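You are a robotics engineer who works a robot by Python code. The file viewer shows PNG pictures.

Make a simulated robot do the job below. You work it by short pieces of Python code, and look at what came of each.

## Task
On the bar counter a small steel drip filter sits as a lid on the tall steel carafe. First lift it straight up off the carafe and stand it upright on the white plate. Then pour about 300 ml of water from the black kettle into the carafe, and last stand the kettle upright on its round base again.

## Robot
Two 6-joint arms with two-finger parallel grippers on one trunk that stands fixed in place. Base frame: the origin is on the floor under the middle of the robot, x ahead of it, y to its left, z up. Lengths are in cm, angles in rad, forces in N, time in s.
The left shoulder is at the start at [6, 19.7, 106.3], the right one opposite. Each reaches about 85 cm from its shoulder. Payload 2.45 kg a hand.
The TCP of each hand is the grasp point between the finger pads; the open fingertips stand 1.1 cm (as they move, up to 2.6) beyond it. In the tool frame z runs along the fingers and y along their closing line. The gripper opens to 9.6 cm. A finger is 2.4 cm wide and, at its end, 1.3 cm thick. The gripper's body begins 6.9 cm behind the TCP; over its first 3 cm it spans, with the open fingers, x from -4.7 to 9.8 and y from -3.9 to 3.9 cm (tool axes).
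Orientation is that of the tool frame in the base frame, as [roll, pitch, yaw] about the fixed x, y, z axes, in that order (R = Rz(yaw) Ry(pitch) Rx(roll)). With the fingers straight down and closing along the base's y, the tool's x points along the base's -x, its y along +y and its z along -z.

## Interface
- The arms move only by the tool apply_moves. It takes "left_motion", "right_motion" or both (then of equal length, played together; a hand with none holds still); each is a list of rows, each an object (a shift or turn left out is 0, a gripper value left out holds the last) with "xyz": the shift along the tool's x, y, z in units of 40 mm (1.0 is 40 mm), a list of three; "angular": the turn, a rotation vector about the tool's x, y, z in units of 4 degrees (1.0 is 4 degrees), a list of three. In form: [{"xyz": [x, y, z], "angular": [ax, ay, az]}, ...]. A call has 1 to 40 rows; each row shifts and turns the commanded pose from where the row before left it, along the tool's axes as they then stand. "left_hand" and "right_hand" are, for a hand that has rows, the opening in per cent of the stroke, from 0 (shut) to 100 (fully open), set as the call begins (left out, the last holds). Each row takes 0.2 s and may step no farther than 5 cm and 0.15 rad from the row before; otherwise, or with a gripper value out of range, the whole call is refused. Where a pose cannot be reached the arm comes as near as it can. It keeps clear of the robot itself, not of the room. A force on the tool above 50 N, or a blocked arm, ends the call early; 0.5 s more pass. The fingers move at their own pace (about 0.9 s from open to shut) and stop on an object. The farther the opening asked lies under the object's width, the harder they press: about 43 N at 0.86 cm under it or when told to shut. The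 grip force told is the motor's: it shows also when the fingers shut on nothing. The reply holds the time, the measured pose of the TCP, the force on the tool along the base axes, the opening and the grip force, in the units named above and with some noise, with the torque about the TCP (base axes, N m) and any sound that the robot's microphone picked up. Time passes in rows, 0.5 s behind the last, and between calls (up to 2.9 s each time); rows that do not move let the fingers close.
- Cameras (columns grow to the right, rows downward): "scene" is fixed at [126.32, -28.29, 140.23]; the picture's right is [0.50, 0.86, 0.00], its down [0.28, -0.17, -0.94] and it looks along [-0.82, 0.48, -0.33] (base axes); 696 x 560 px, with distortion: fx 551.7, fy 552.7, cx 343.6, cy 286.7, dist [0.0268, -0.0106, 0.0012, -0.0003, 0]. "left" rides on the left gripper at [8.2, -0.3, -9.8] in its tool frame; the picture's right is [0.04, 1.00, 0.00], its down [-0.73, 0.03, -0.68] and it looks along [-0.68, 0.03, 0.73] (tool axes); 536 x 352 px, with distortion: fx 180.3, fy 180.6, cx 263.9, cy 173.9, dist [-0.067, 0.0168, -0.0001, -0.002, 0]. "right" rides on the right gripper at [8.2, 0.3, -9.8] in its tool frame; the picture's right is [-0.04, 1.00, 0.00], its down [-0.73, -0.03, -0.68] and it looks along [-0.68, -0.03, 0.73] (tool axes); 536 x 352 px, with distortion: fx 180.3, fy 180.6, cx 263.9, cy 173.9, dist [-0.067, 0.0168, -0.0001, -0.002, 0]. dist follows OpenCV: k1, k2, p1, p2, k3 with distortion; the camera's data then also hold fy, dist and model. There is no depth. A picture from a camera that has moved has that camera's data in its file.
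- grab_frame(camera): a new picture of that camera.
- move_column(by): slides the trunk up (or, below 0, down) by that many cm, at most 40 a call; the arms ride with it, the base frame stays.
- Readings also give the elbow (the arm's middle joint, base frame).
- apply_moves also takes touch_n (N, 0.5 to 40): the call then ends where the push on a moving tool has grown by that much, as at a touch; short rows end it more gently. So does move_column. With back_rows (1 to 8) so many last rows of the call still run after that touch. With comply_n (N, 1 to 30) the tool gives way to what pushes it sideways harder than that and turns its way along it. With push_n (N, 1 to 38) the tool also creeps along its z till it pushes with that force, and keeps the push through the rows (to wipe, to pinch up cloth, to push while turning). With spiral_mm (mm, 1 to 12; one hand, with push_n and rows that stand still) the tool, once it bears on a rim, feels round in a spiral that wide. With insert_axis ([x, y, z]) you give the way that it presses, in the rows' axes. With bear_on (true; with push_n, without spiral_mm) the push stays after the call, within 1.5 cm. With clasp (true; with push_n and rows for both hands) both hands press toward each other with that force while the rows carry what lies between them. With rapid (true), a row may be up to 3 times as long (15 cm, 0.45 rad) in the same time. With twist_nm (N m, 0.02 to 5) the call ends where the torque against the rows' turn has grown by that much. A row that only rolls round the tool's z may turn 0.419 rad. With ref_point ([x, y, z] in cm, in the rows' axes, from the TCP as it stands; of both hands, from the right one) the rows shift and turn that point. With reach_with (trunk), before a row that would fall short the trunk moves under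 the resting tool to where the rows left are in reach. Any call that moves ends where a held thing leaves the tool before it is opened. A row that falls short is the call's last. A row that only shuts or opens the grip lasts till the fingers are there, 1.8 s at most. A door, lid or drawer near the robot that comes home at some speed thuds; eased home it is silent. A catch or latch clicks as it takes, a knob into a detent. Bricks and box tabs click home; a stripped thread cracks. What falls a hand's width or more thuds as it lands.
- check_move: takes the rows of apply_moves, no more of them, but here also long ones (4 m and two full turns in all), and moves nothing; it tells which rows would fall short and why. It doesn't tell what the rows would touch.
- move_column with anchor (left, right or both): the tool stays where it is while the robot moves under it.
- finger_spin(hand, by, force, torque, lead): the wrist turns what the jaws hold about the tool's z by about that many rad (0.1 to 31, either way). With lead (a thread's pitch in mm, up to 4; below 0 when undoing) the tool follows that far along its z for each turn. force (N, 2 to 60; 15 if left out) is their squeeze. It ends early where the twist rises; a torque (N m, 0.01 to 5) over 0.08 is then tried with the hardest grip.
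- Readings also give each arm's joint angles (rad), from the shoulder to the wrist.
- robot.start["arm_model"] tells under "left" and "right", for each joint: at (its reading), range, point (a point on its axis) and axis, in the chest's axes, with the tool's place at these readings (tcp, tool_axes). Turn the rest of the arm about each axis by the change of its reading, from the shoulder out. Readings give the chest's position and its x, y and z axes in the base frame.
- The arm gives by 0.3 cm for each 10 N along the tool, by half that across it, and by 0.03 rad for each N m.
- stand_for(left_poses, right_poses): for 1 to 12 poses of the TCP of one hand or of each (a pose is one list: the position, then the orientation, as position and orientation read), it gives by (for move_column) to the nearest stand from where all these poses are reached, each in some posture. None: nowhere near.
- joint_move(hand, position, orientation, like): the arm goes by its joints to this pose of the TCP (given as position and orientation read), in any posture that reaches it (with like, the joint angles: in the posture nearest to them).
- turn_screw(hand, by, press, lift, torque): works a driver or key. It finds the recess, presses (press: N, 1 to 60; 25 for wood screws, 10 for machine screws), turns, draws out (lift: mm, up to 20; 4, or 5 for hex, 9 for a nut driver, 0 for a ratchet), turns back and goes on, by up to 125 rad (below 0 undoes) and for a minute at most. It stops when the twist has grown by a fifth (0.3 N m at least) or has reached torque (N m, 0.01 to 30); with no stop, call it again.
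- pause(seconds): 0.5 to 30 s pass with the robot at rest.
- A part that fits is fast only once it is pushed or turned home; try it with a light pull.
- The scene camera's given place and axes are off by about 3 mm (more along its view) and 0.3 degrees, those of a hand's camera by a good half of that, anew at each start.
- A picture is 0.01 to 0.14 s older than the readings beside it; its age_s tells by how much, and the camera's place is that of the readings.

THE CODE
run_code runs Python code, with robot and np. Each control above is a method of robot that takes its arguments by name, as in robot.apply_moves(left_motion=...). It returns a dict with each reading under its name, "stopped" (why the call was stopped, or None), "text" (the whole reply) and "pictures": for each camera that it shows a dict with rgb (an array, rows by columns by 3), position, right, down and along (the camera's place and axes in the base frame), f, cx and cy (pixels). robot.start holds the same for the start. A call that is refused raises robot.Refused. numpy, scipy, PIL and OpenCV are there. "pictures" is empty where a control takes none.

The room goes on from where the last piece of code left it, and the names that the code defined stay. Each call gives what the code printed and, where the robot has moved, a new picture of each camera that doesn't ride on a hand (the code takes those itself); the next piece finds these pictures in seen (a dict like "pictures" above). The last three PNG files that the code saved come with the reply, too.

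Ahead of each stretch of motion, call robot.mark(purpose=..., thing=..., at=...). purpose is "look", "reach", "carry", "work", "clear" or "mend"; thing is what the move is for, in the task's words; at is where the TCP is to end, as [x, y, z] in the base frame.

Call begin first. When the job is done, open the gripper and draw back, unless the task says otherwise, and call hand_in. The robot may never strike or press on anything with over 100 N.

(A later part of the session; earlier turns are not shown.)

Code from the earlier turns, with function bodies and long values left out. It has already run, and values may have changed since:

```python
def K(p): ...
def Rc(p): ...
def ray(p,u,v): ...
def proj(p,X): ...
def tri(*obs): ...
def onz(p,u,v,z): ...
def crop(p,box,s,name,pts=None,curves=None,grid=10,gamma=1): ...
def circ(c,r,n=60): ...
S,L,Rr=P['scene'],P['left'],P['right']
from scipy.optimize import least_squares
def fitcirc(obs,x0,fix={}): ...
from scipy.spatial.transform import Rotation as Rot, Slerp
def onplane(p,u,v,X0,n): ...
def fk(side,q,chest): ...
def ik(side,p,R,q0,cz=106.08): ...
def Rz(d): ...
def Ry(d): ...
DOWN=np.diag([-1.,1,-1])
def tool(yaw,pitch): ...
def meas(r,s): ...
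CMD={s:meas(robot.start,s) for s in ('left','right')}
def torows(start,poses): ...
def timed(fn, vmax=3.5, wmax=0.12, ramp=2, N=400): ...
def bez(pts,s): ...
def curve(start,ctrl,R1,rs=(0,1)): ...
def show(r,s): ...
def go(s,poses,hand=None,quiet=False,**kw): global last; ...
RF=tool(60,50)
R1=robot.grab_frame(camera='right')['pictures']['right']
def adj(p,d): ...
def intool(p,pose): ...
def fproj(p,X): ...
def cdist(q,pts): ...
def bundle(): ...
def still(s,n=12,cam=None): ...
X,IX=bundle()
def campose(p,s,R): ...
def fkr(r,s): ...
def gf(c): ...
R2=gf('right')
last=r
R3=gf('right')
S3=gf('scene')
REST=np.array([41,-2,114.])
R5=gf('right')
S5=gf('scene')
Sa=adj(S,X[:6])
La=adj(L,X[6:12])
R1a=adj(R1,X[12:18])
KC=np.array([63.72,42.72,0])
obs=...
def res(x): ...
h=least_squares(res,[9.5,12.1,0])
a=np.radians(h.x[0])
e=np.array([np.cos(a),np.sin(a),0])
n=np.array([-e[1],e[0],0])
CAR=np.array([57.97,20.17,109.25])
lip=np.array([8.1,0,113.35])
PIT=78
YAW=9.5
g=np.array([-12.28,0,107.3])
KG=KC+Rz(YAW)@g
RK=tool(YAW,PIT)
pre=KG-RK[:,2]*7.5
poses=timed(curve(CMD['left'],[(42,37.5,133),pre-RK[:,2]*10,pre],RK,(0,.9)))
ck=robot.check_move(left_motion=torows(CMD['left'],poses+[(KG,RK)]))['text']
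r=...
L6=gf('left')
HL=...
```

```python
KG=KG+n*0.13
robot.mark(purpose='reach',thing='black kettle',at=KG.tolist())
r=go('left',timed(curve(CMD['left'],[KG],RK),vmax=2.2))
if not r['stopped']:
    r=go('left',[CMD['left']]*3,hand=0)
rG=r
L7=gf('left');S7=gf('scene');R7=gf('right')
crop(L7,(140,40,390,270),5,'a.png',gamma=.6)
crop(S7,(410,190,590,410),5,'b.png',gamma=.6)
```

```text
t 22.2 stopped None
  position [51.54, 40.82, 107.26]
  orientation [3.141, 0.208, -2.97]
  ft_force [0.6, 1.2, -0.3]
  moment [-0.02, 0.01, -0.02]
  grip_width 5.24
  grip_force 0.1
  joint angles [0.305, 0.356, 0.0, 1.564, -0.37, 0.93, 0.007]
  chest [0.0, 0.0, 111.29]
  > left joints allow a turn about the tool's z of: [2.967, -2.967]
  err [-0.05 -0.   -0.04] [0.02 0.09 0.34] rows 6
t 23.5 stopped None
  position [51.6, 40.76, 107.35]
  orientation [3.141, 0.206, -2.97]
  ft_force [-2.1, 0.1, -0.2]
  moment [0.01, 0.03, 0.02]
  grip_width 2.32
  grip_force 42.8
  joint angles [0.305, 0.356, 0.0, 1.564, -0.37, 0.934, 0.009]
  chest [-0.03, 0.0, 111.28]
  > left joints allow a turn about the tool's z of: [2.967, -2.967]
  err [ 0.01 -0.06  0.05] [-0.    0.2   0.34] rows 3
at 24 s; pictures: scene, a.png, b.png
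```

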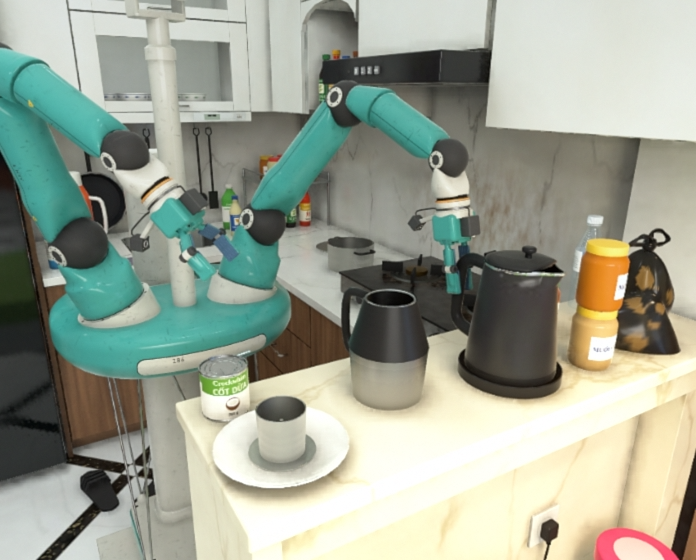

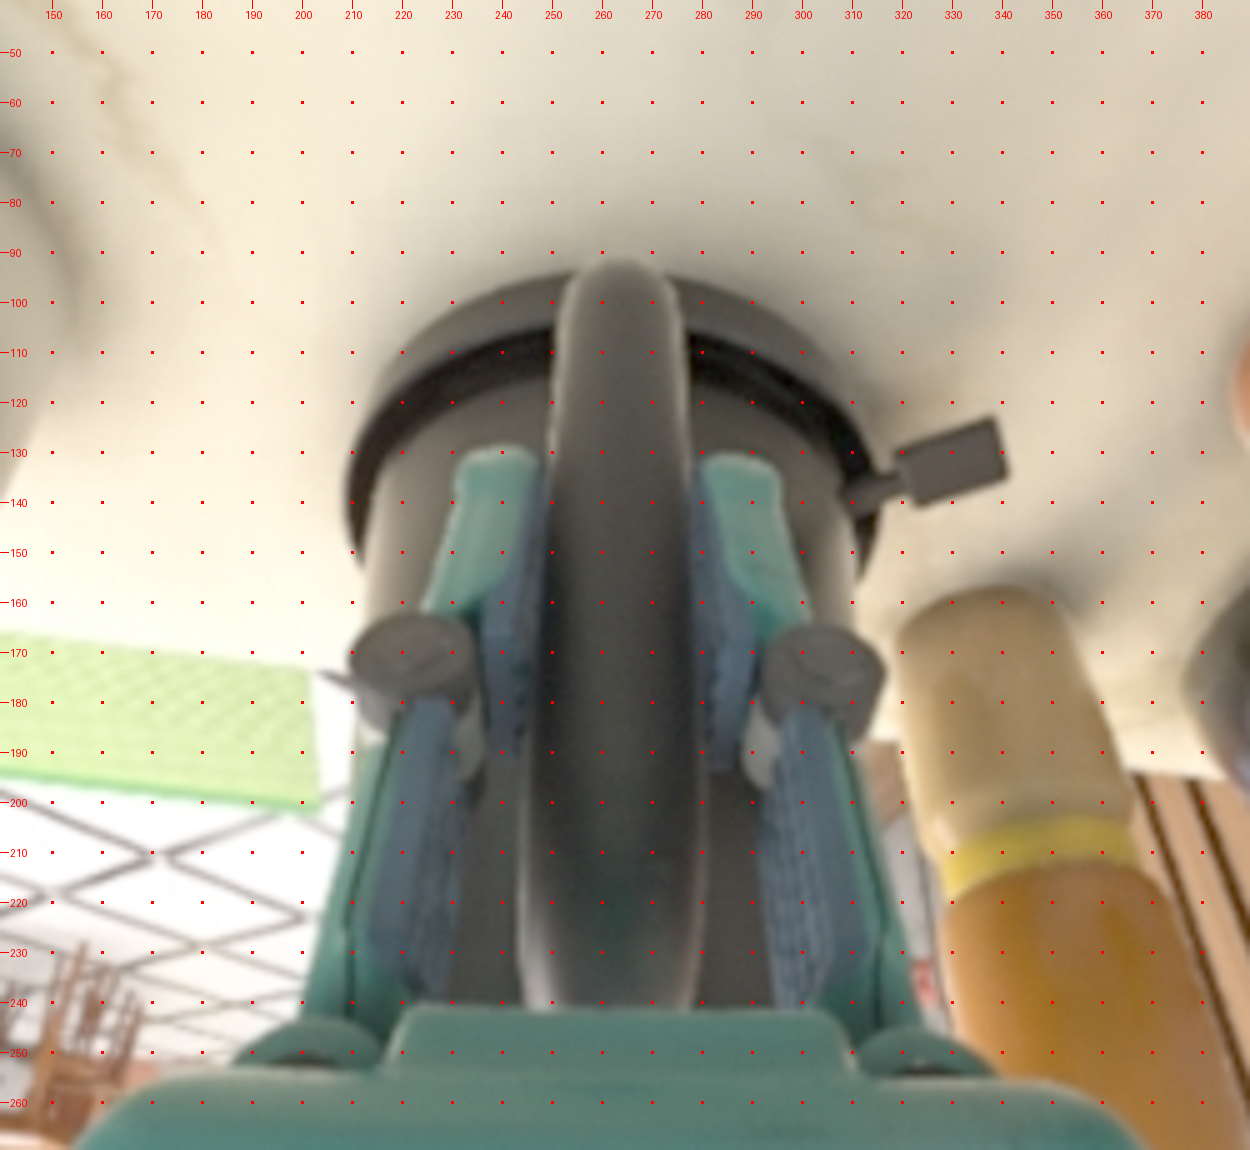

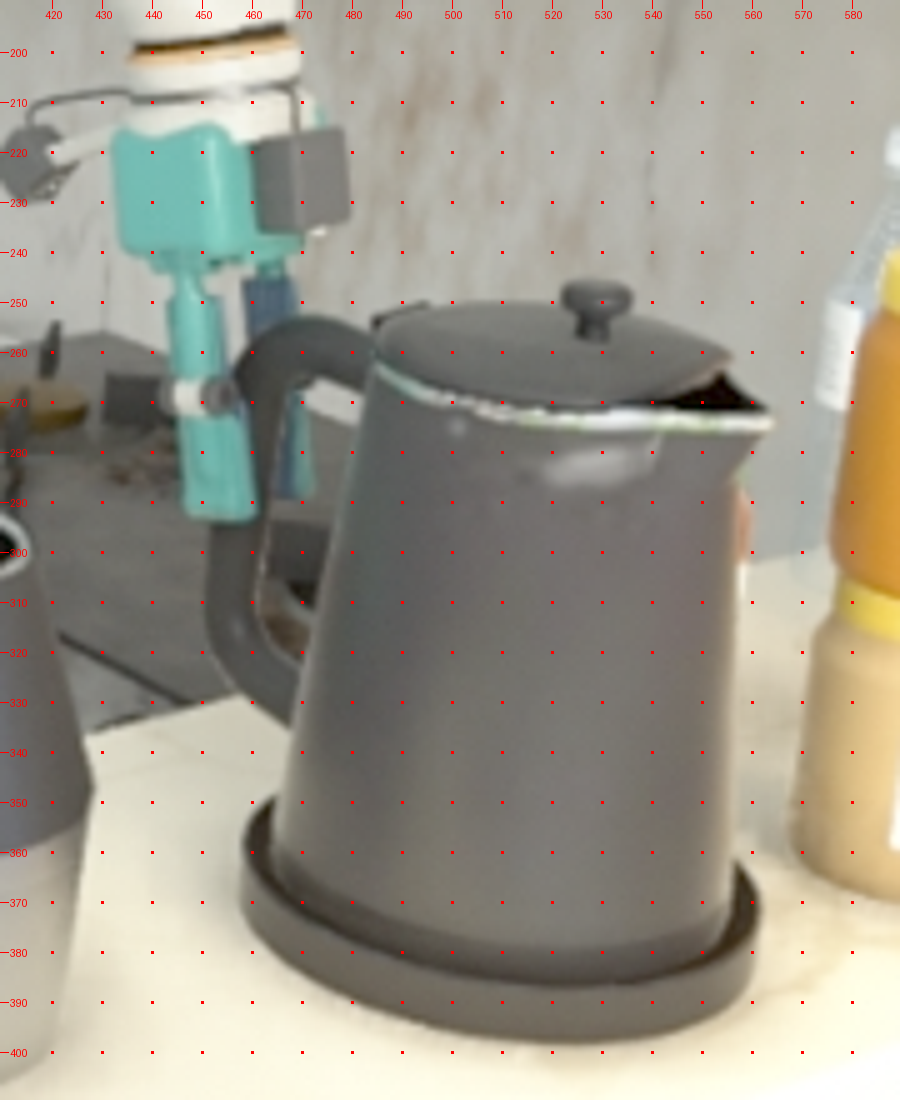

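```python
robot.mark(purpose='carry',thing='black kettle',at=(KG+[0,0,2]).tolist())
poses=[(KG+[0,0,z],tool(YAW,PIT-b)) for z,b in [(.2,.8),(.5,1.7),(1.0,2.3),(1.6,2.3),(2,2.3)]]
r=go('left',poses+[poses[-1]]*3)
L8=gf('left');S8=gf('scene')
crop(L8,(140,40,390,270),5,'a.png',gamma=.6)
crop(S8,(410,190,590,410),5,'b.png',gamma=.6)
```

```text
t 25.9 stopped None
  position [51.47, 40.85, 109.18]
  orientation [-3.141, 0.25, -2.972]
  ft_force [1.3, -0.2, -7.3]
  moment [0.02, 0.09, 0.05]
  grip_width 2.32
  grip_force 42.4
  joint angles [0.293, 0.309, 0.0, 1.576, -0.363, 0.925, 0.003]
  chest [0.21, 0.02, 111.14]
  > left joints allow a turn about the tool's z of: [2.967, -2.967]
  err [-0.12  0.03 -0.12] [-0.03 -0.03  0.21] rows 8
at 26 s; pictures: scene, a.png, b.png
```

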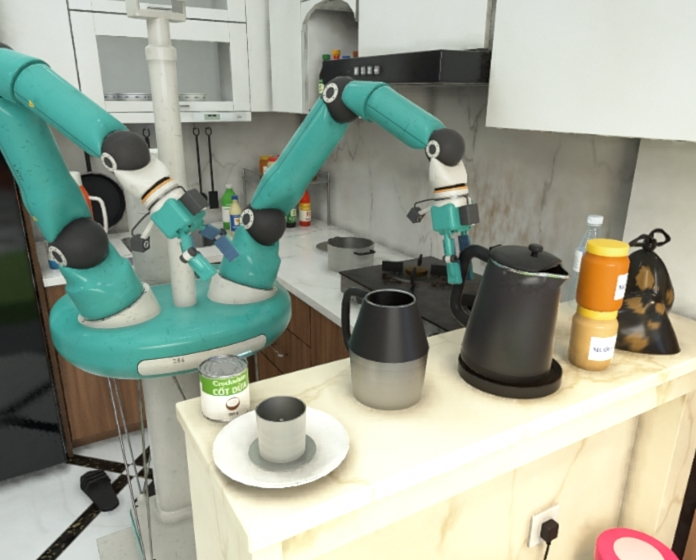

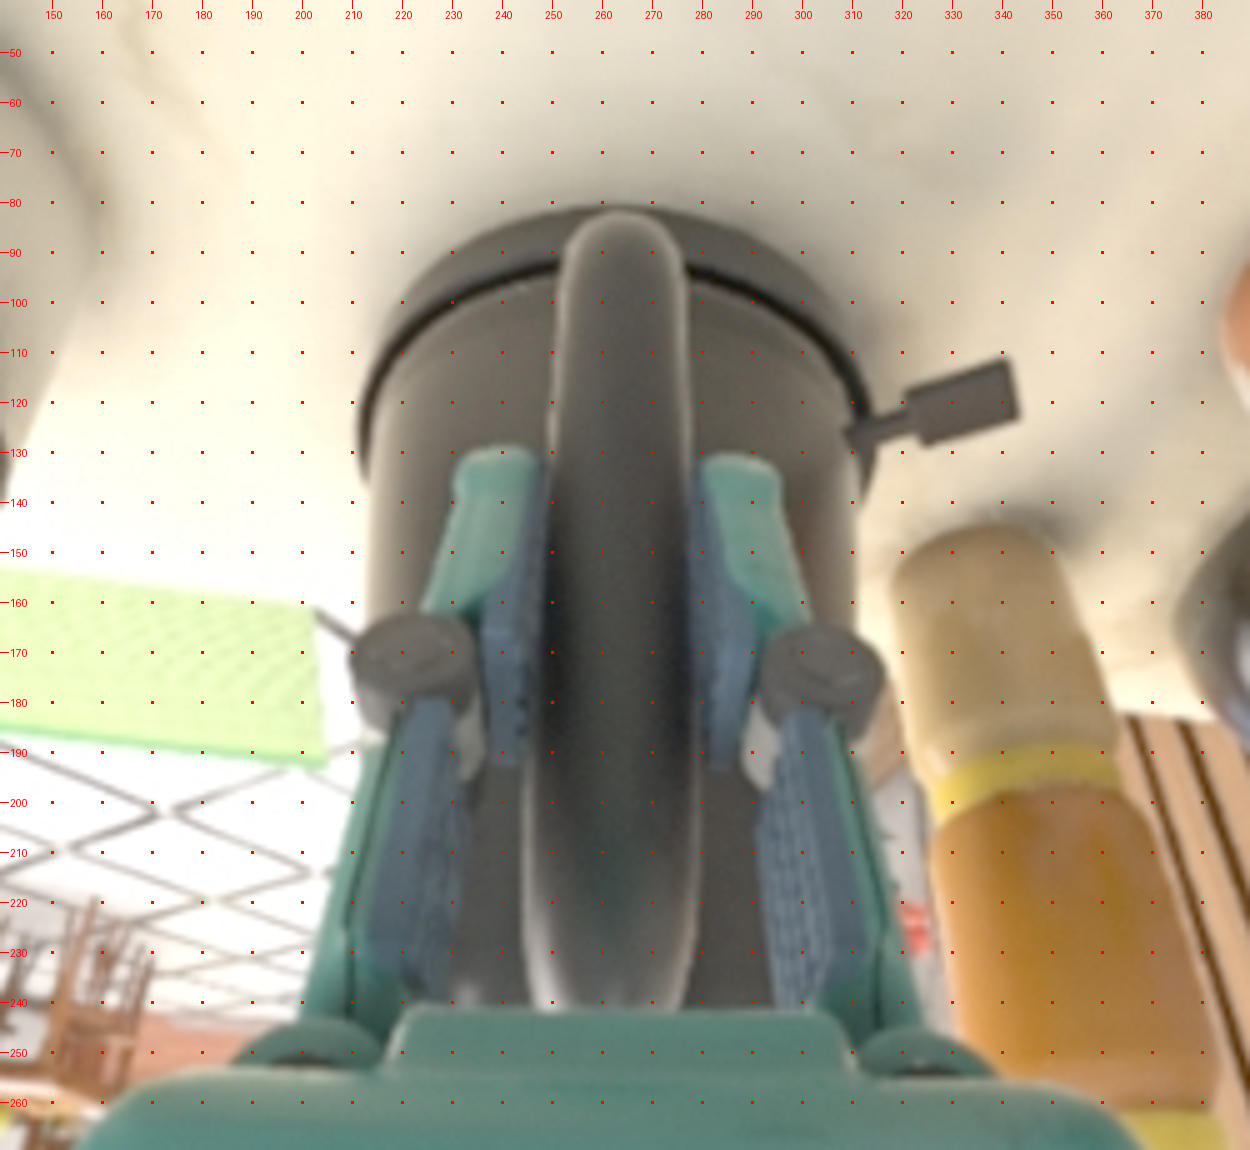

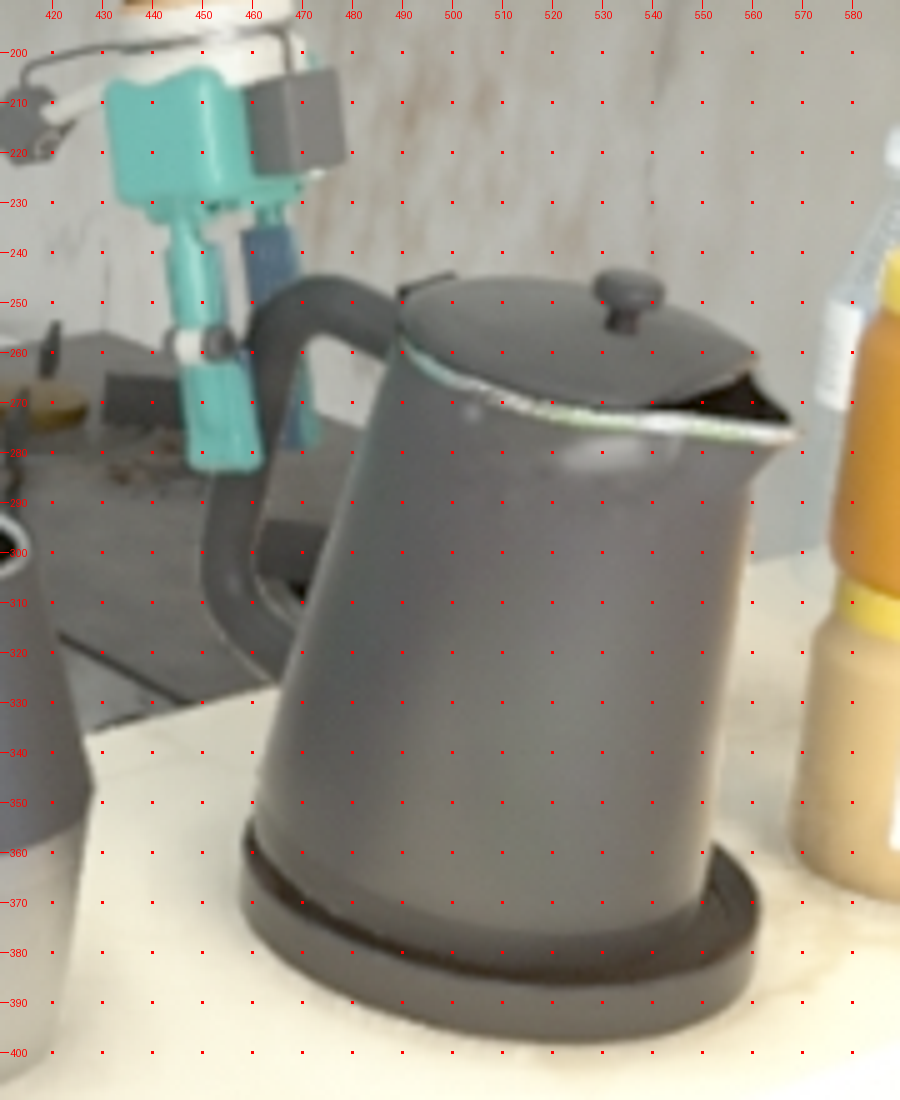

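```python
print(last['text'])
# kettle pose change from picked points
def KP(a,b,c): return KC+Rz(YAW)@np.array([a,b,c])
knob=np.array([64.98,43.07,115.94]);spout=onplane(S7,564,274,KC,n)
sw,er=tri((L7,338.5,122.7),(L6,325.7,101.7),(La,321.5,148));print('switch',sw,er,Rz(-YAW)@(sw-KC))
hinge=onplane(S7,484,253,KC-n*1.5,n)
PK=np.array([knob,spout,hinge,sw])
def res(x):
    Q=(PK-KG)@Rot.from_rotvec(n*np.radians(x[0])).as_matrix().T+KG+e*x[1]+[0,0,x[2]]
    d=np.r_[fproj(S8,Q[:3])-fproj(S7,PK[:3]),fproj(L8,Q[3:])-fproj(L7,PK[3:])]
    return (d-np.array([(535.3-528.8,247.5-249.2),(568.8-564,276.7-274),(489-484,247.5-253),(341-338.5,111-122.7)])).ravel()
h=least_squares(res,[5,0,2]);print(h.x,h.fun)
g=np.array([-12.35,0,106.2])
for side in (90,-90):
  G=tool(side,60)
  q=np.array(last['left_joint angles'])
  for f in np.linspace(0,1,5): q,er=ik('left',KP(*g),tool(YAW+side*f,60),q,111.2)
  print('side',side,'grasp',q,round(er,2));qg=q
  for psi in (-30,-50,-70,-90,-105):
    q=qg;out=[]
    for th in (20,40,55,70,85):
        Rk=Rz(psi)@Ry(th);Lp=CAR+[0,0,2.3+max(0,60-th)*.12]-Rz(psi)@np.array([1.5+max(0,55-th)*.1,0,0])
        q,er=ik('left',Lp+Rk@(g-lip),Rk@G,q,111.2);out.append(f'{th}:{q[3]:.2f}/{q[4]:.2f}/{q[5]:.2f}'+('!' if er>.05 else ' '))
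    print('  ',psi,' '.join(out))
crop(S8,(405,185,500,300),10,'a.png',gamma=.7)
crop(S3,(280,150,420,280),9,'b.png',gamma=.9)
crop(R3,(315,45,385,160),10,'c.png',gamma=.6)
```

```text
time: 25.9
left_position: [51.47, 40.85, 109.18]
left_orientation: [-3.141, 0.25, -2.972]
left_ft_force: [1.3, -0.2, -7.3]
left_mean force: [1.32, 1.17, -7.32]
left_moment: [0.02, 0.09, 0.05]
left_grip_width: 2.32
left_grip_force: 42.4
left_joint angles: [0.293, 0.309, 0.0, 1.576, -0.363, 0.925, 0.003]
left_elbow: [18.8, 33.95, 138.98]
right_position: [41.09, -2.0, 114.03]
right_orientation: [3.134, 0.7, -2.274]
right_ft_force: [0.5, -0.4, 1.3]
right_mean force: [-0.18, 0.07, -0.1]
right_moment: [-0.02, -0.01, -0.01]
right_grip_width: 9.56
right_grip_force: 0.0
right_joint angles: [-0.466, 0.065, 0.0, 2.26, -0.005, 0.339, -0.48]
right_elbow: [11.16, -28.79, 143.24]
left joints allow a turn about the tool's z of: [2.967, -2.967]
trunk travel left (down, up): [-58.8, 0.2]
chest position: [0.21, 0.02, 111.14]
chest axes: [[1.0, 0.0, -0.0012], [0.0, 1.0, -0.0005], [0.0012, 0.0005, 1.0]]
switch [54.81 51.69 95.93] [np.float64(0.07762362056400807), np.float64(0.08421362482656623), np.float64(0.08803679254678375)] [-7.31 10.32 95.93]
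[5.34 0.38 1.76] [-0.1   0.41  0.15 -0.48  0.22  0.14  0.3  -0.07]
side 90 grasp [ 0.1   0.56  0.    1.49 -0.92  1.28  2.03] 0.0
   -30 20:2.10/-0.93/1.46  40:1.78/-0.95/1.85  55:1.59/-1.04/2.01! 70:1.52/-1.21/2.01! 85:1.38/-1.46/2.01!
   -50 20:2.01/-1.06/1.14  40:1.80/-1.16/1.56  55:1.61/-1.26/1.82  70:1.44/-1.42/2.01! 85:1.36/-1.61/2.01!
   -70 20:1.78/-0.97/0.85  40:1.73/-1.26/1.21  55:1.66/-1.41/1.48  70:1.57/-1.56/1.70  85:1.47/-1.72/1.87 
   -90 20:1.44/-0.65/0.73  40:1.56/-1.20/0.89  55:1.63/-1.49/1.10  70:1.66/-1.69/1.32  85:1.67/-1.86/1.53 
   -105 20:1.09/-0.36/0.82  40:1.37/-1.00/0.71  55:1.56/-1.48/0.82  70:1.68/-1.78/1.02  85:1.77/-1.99/1.25 
side -90 grasp [ 0.52  0.6   0.    1.15  0.19  1.41 -1.97] 0.0
   -30 20:1.49/-0.15/1.88  40:1.39/-0.23/2.01! 55:1.36/-0.24/2.01! 70:1.32/-0.20/2.01! 85:1.26/0.05/2.01!
   -50 20:1.10/-0.40/2.01! 40:1.20/-0.59/2.01! 55:1.24/-0.72/2.01! 70:1.25/-0.89/2.01! 85:1.21/-1.16/2.01!
   -70 20:0.75/-0.66/2.01! 40:0.88/-0.93/2.01! 55:0.98/-1.11/2.01! 70:1.02/-1.32/2.01! 85:0.62/-1.74/2.01!
   -90 20:0.78/-0.86/1.79! 40:0.74/-1.13/1.92! 55:0.72/-1.34/2.01! 70:0.75/-1.55/2.01! 85:0.72/-1.78/2.01!
   -105 20:0.90/-1.04/1.55! 40:0.87/-1.25/1.68! 55:0.83/-1.42/1.81! 70:0.79/-1.61/1.93! 85:0.77/-1.81/2.01!
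at 26 s; pictures: a.png, b.png, c.png
```

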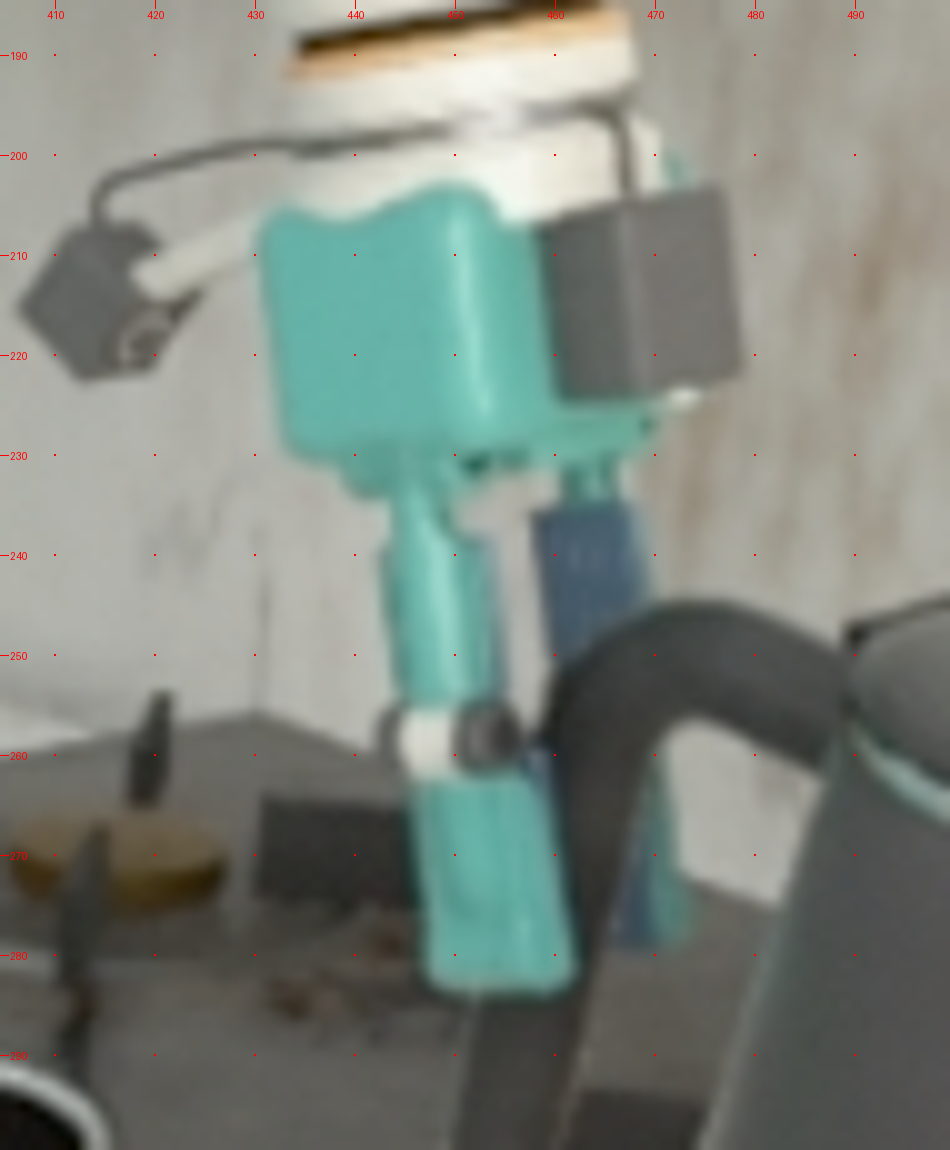

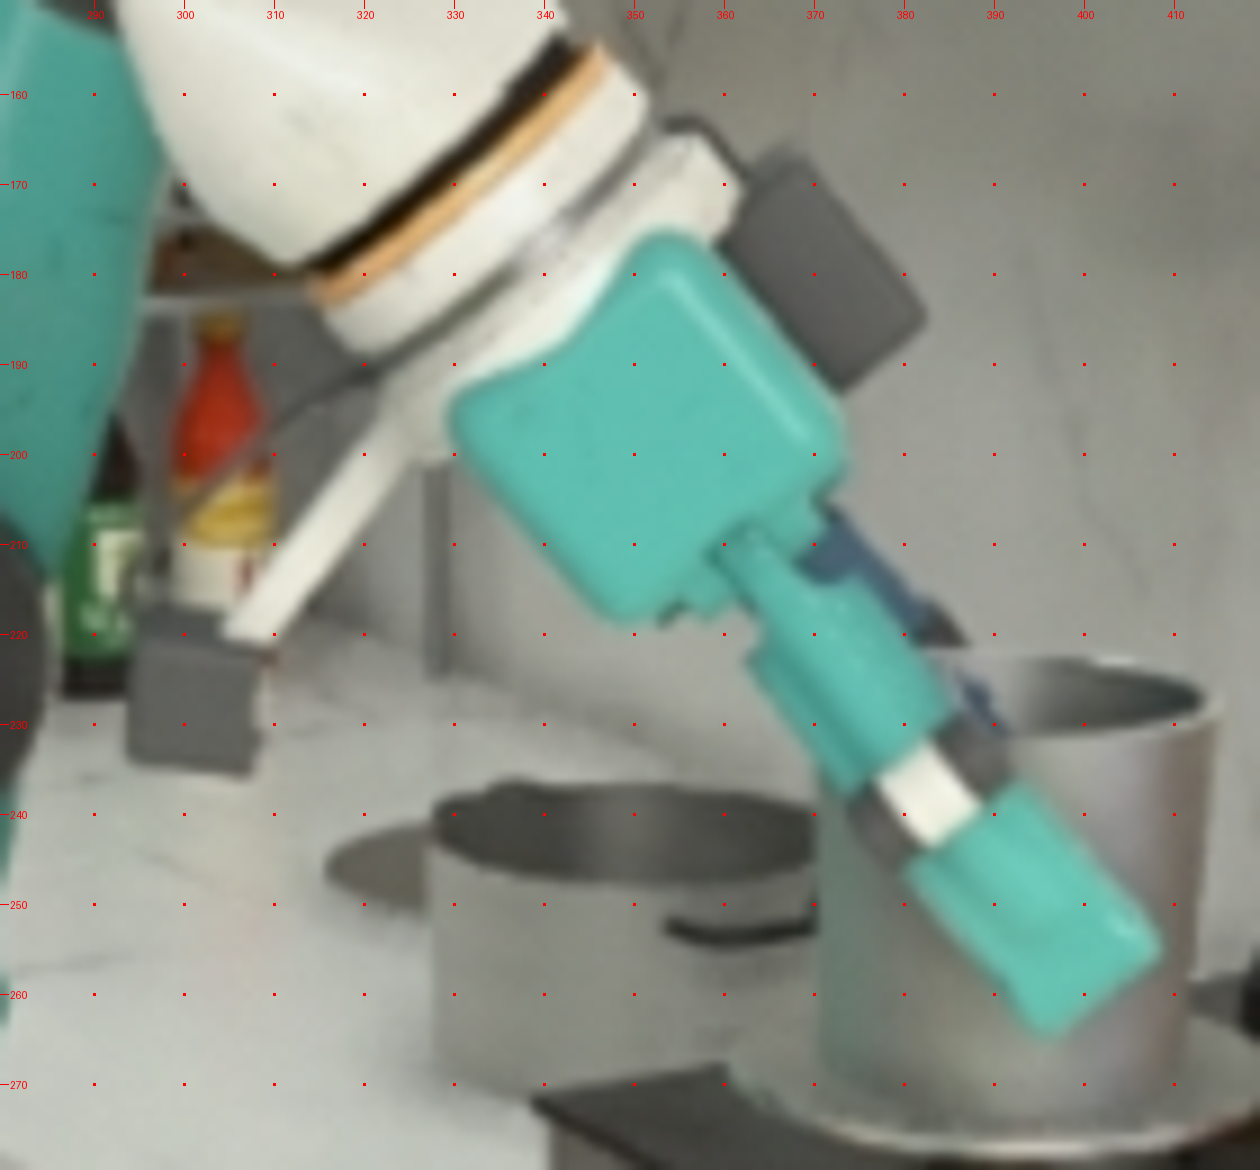

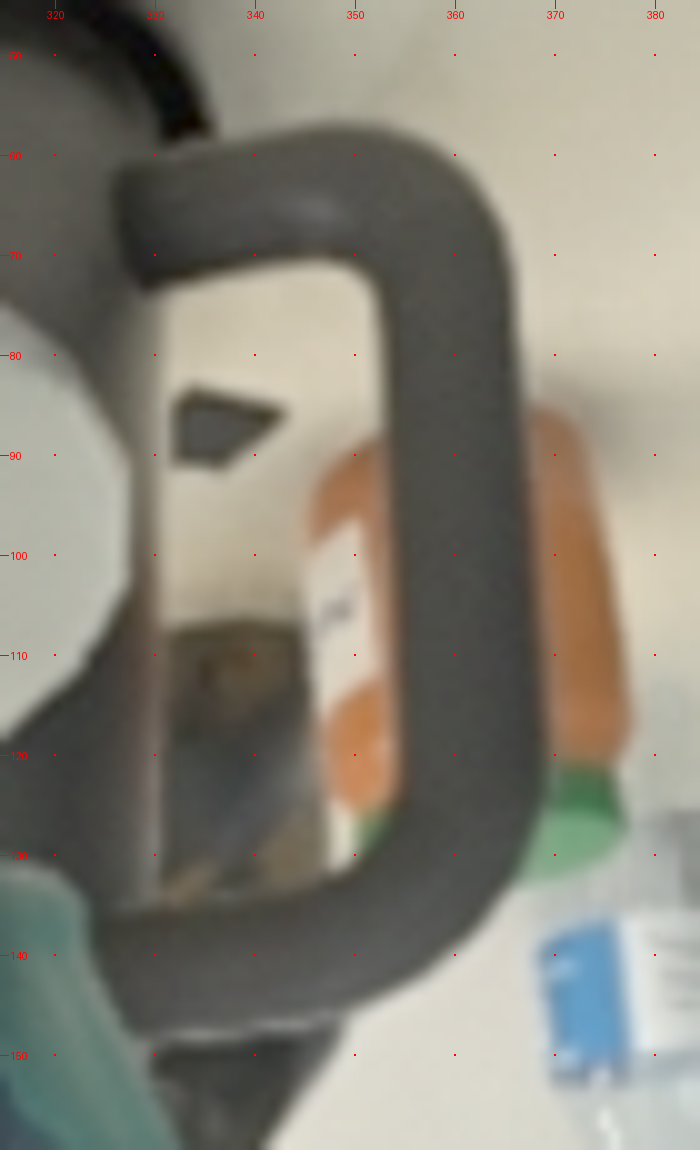

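```python
def box(x,y,z,st=.4):
    gx=[np.linspace(a,b,max(2,int(abs(b-a)/st)+1)) for a,b in (x,y,z)]
    return np.array(np.meshgrid(*gx)).reshape(3,-1).T
def grip_pts(w):
    h=w/2;tip=2.6-1.5*(w/9.6)**3;o={}
    for s,nm in((1,'+'),(-1,'-')):
        m=np.array([1,s,1])
        o['fing'+nm]=box((-1.2,1.2),(h,h+1.5),(tip-4.5,tip))*m
        t=np.linspace(0,6.28,16)
        o['knuck'+nm]=np.array([[x,h+1.55+.75*np.cos(a),tip-5.05+.75*np.sin(a)] for x in np.linspace(-1.45,1.45,7) for a in t])*m
        o['link'+nm]=np.array([[x,(h+1.55)*(1-f)+2.2*f+dy,(tip-5.05)*(1-f)-7.8*f] for x in np.linspace(-1.25,1.25,6) for f in np.linspace(0,1,14) for dy in(-.8,0,.7)])*m
    o['palm']=box((-1.9,1.9),(-3.2,3.2),(-7.9,-6.9));o['body']=box((-2.6,2.6),(-3.9,3.9),(-13,-7.7),.7)
    o['box']=box((-4.7,-2.3),(-2,2),(-12.5,-8.3),.7);o['cam']=box((7.3,10.8),(-1.9,1.3),(-12.6,-8.9),.7)
    return o
HC=np.array([KP(a,.12,b) for a,b in [(-6,111.65),(-9.3,111.95),(-10.9,111.5),(-11.96,110.2),(-12.22,108.9),(-12.65,101.45),(-12.4,99.7),(-11.5,98.6),(-7.5,98)]])
def dseg(Pp,Cc):
    d=np.full(len(Pp),1e9)
    for a,b in zip(Cc[:-1],Cc[1:]):
        s=np.clip((Pp-a)@(b-a)/((b-a)@(b-a)),0,1);d=np.minimum(d,np.linalg.norm(Pp-a-s[:,None]*(b-a),axis=1))
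    return d
def drev(Pp,c,prof):
    rz=np.c_[np.linalg.norm(Pp[:,:2]-c[:2],axis=1),Pp[:,2]];pr=np.array(prof,float)
    d=dseg(rz,pr);ins=(rz[:,0]<np.interp(rz[:,1],pr[:,1],pr[:,0],left=0,right=0));return np.where(ins,-d,d)
KPROF=[(7.9,93.5),(6,113.4),(0,115)];CPROF=[(5.9,92),(6.6,101.15),(4.15,109.25),(0,109.26)]
def clear(p,R,w):
    out={}
    for k,v in grip_pts(w).items():
        W=v@R.T+p
        for nm,d in(('handle',dseg(W,HC)-1.18),('kettle',drev(W,KC,KPROF)),('carafe',drev(W,CAR,CPROF))):
            if nm not in out or d.min()<out[nm][0]:out[nm]=(round(float(d.min()),2),k)
    return out
P2=61.5;KG2=KP(-12.37,0.0,106.05);RK2=tool(YAW+90,P2)
def swing(s):
    u=1-(1-s)**2
    return KG+(KG2-KG)*u,tool(YAW+90*s,PIT+(P2-PIT)*u)
for s in np.linspace(0,1,11):print(round(s,1),clear(*swing(s),4.6))
print('shut',clear(KG2,RK2,2.36))
W={k:(dseg(v@RK2.T+KG2,HC)-1.18).min().round(2) for k,v in grip_pts(2.36).items()};print(W)
down=[(KG+[0,0,z],tool(YAW,PIT-b)) for z,b in [(1.6,2.1),(1.0,1.5),(.5,.8),(.2,.3),(0,0)]]
sw_=timed(swing,wmax=.12)
print(len(sw_),robot.check_move(left_motion=torows(CMD['left'],down+sw_))['text'])
```

```text
0.0 {'handle': (1.11, 'fing-'), 'kettle': (4.02, 'fing-'), 'carafe': (11.75, 'fing-')}
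0.1 {'handle': (1.08, 'fing+'), 'kettle': (3.52, 'fing-'), 'carafe': (11.65, 'fing-')}
0.2 {'handle': (1.04, 'fing+'), 'kettle': (2.97, 'fing-'), 'carafe': (11.57, 'fing-')}
0.3 {'handle': (0.99, 'fing+'), 'kettle': (2.34, 'fing-'), 'carafe': (11.61, 'knuck-')}
0.4 {'handle': (0.96, 'fing+'), 'kettle': (1.81, 'fing-'), 'carafe': (11.45, 'knuck-')}
0.5 {'handle': (0.93, 'fing+'), 'kettle': (1.42, 'fing-'), 'carafe': (10.87, 'cam')}
0.6 {'handle': (0.92, 'fing+'), 'kettle': (1.19, 'fing-'), 'carafe': (8.71, 'cam')}
0.7 {'handle': (0.91, 'fing+'), 'kettle': (1.14, 'fing-'), 'carafe': (6.68, 'cam')}
0.8 {'handle': (0.86, 'link-'), 'kettle': (1.27, 'fing-'), 'carafe': (4.91, 'cam')}
0.9 {'handle': (0.65, 'link-'), 'kettle': (1.43, 'knuck-'), 'carafe': (3.43, 'cam')}
1.0 {'handle': (0.38, 'link-'), 'kettle': (1.34, 'knuck-'), 'carafe': (2.82, 'cam')}
shut {'handle': (-0.18, 'fing+'), 'kettle': (2.43, 'knuck-'), 'carafe': (2.82, 'cam')}
{'fing+': np.float64(-0.18), 'knuck+': np.float64(0.96), 'link+': np.float64(0.9), 'fing-': np.float64(-0.12), 'knuck-': np.float64(0.6), 'link-': np.float64(0.22), 'palm': np.float64(0.87), 'body': np.float64(1.41), 'box': np.float64(2.16), 'cam': np.float64(9.6)}
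16 every row is in reach
at 26 s; pictures: scene
```

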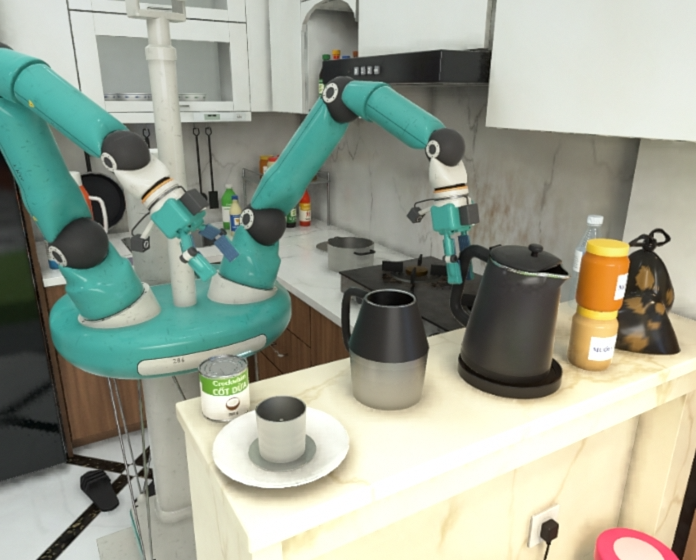

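```python
robot.mark(purpose='mend',thing='black kettle',at=KG.tolist())
r=go('left',down)
if not r['stopped'] and abs(r['left_ft_force'][2])<5:
    r=go('left',[CMD['left']],hand=48)
L9=gf('left');S9=gf('scene')
crop(L9,(140,40,390,270),5,'a.png',gamma=.6,curves=[HC+n*1.18,HC-n*1.18],pts=[sw])
crop(S9,(410,190,590,410),5,'b.png',gamma=.6,curves=[HC,circ([63.72,42.72,94.7],8.83)],pts=PK[:3])
```

```text
t 27.2 stopped None
  position [51.49, 40.75, 107.27]
  orientation [-3.14, 0.214, -2.976]
  ft_force [-1.8, 0.1, -4.0]
  moment [-0.04, -0.08, 0.02]
  grip_width 2.32
  grip_force 42.9
  joint angles [0.305, 0.349, 0.0, 1.578, -0.37, 0.918, 0.007]
  chest [0.06, 0.1, 111.14]
  > left joints allow a turn about the tool's z of: [2.967, -2.967]
  err [-0.1  -0.07 -0.03] [-0.04 -0.27 -0.03] rows 5
t 28.8 stopped None
  position [51.51, 40.73, 107.28]
  orientation [-3.139, 0.214, -2.976]
  ft_force [-0.2, -0.2, 0.1]
  moment [0.0, 0.02, -0.02]
  grip_width 4.66
  grip_force 0.0
  joint angles [0.307, 0.351, 0.0, 1.574, -0.37, 0.918, 0.005]
  chest [0.05, 0.08, 111.14]
  > left joints allow a turn about the tool's z of: [2.967, -2.967]
  err [-0.08 -0.09 -0.02] [-0.1  -0.28 -0.04] rows 1
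at 29 s; pictures: scene, a.png, b.png
```

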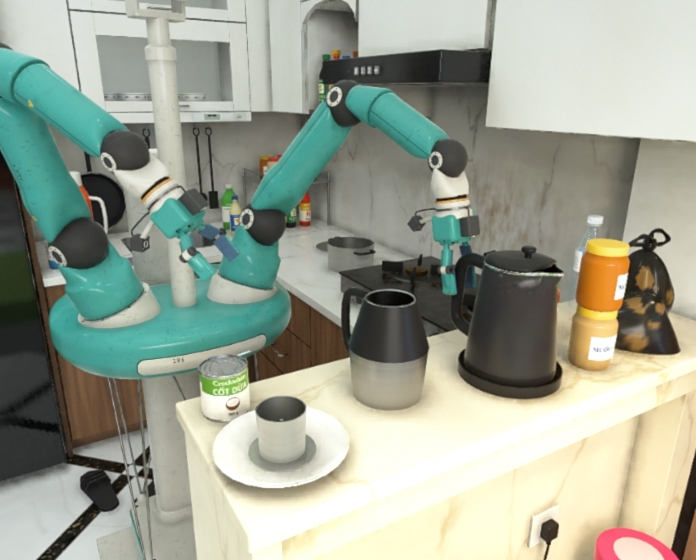

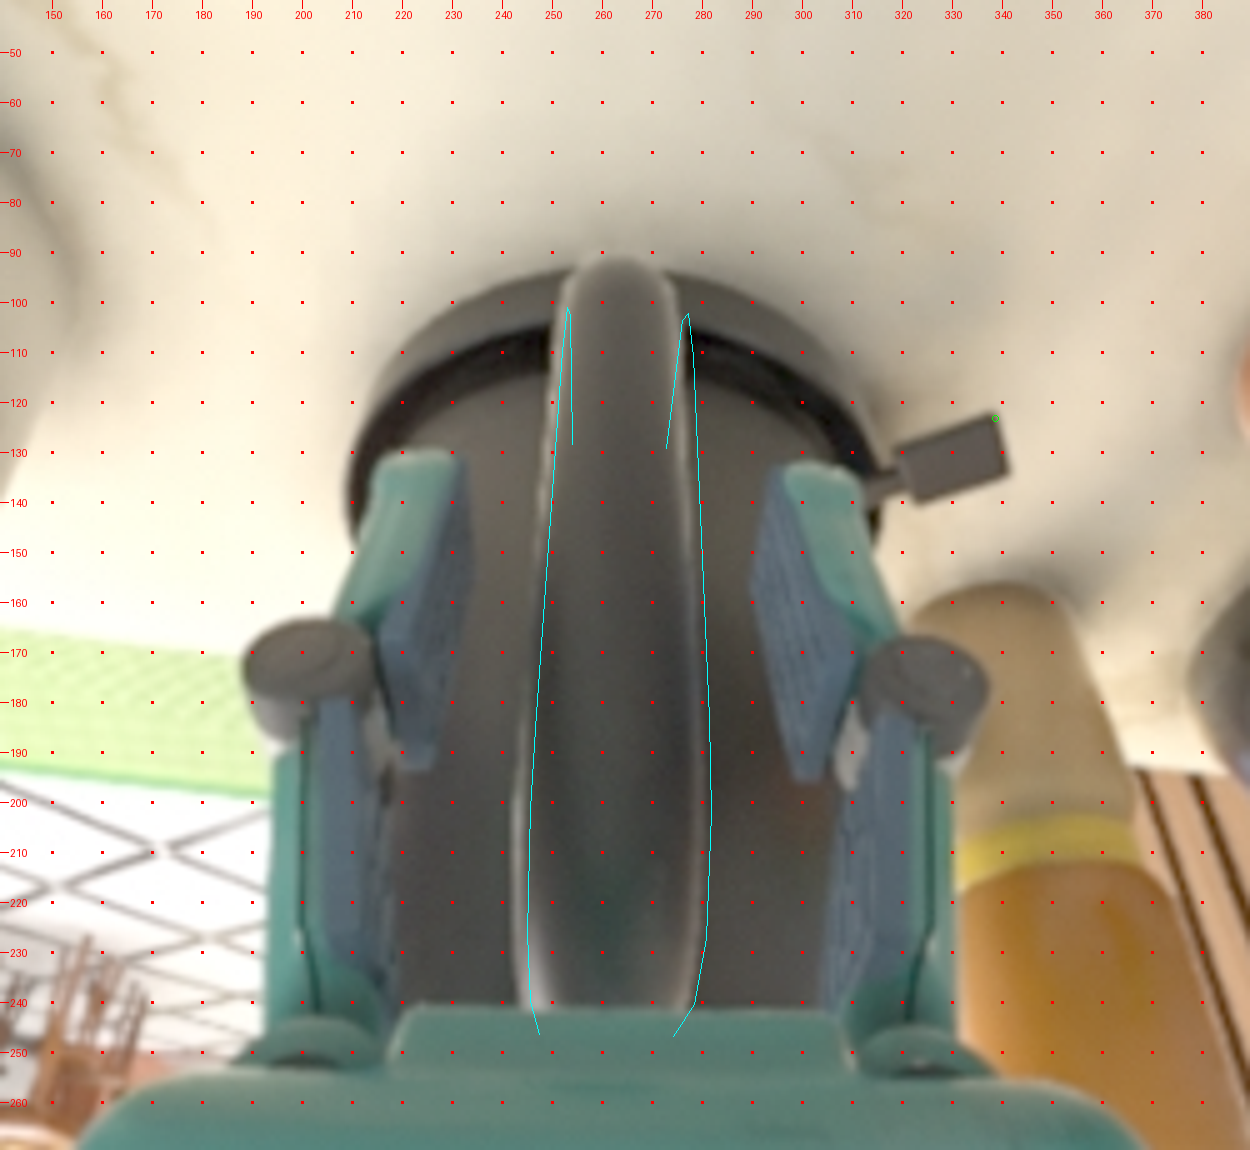

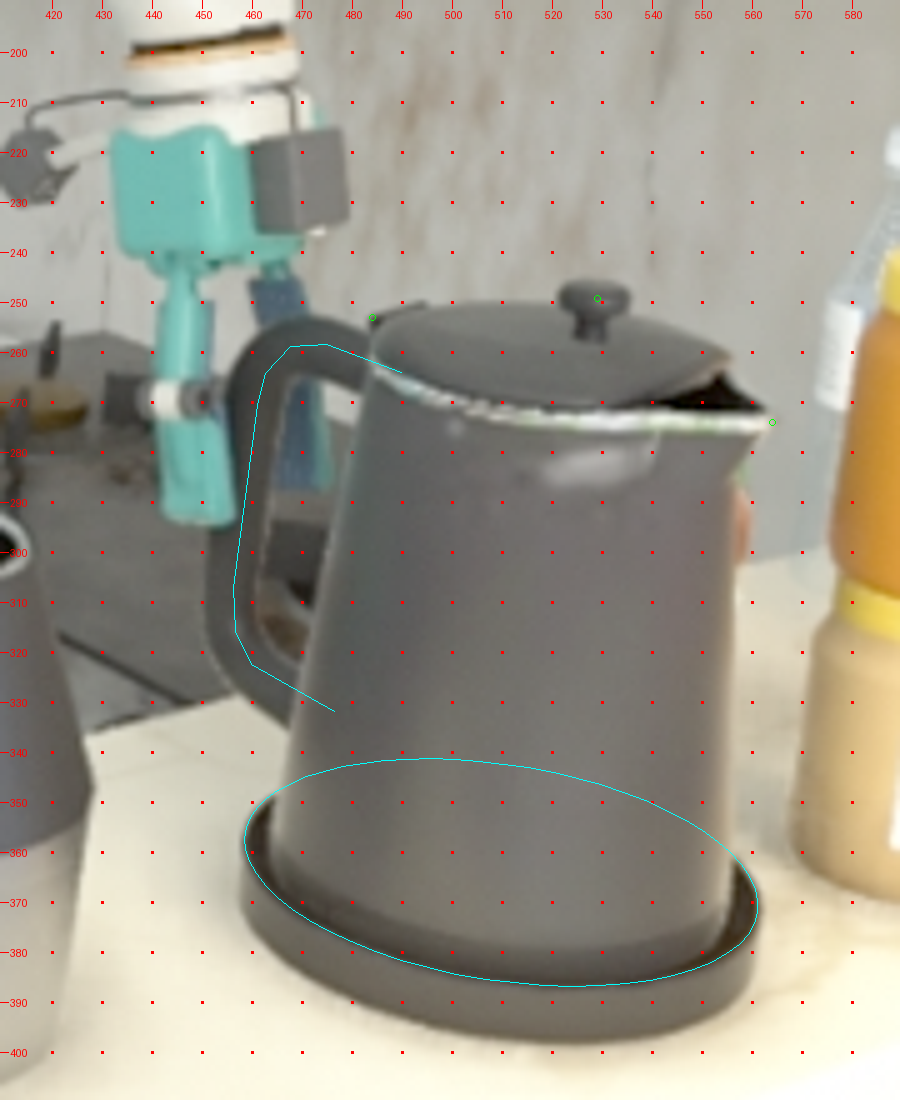

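```python
KG2=KP(-12.37,-0.12,105.9)
robot.mark(purpose='mend',thing='black kettle',at=KG2.tolist())
r=go('left',timed(swing,wmax=.11))
L10=gf('left');S10=gf('scene');R10=gf('right')
HC=HC-n*.17-e*.08
crop(L10,(60,20,420,280),4,'a.png',gamma=.6,curves=[HC+e*1.18,HC-e*1.18])
crop(S10,(350,170,590,410),5,'b.png',gamma=.6,curves=[HC,circ([63.72,42.72,94.7],8.83)],pts=PK[:3])
```

```text
t 32.6 stopped None
  position [51.42, 40.46, 105.86]
  orientation [-3.14, 0.496, -1.402]
  ft_force [0.0, -0.1, -0.3]
  moment [-0.02, -0.01, 0.03]
  grip_width 4.66
  grip_force 0.1
  joint angles [0.103, 0.545, 0.0, 1.501, -0.899, 1.262, 2.018]
  chest [0.06, 0.08, 111.14]
  > left joints allow a turn about the tool's z of: [4.887, -0.873]
  err [-0.12 -0.1  -0.04] [-0.07 -0.09  0.13] rows 17
at 33 s; pictures: scene, a.png, b.png
```

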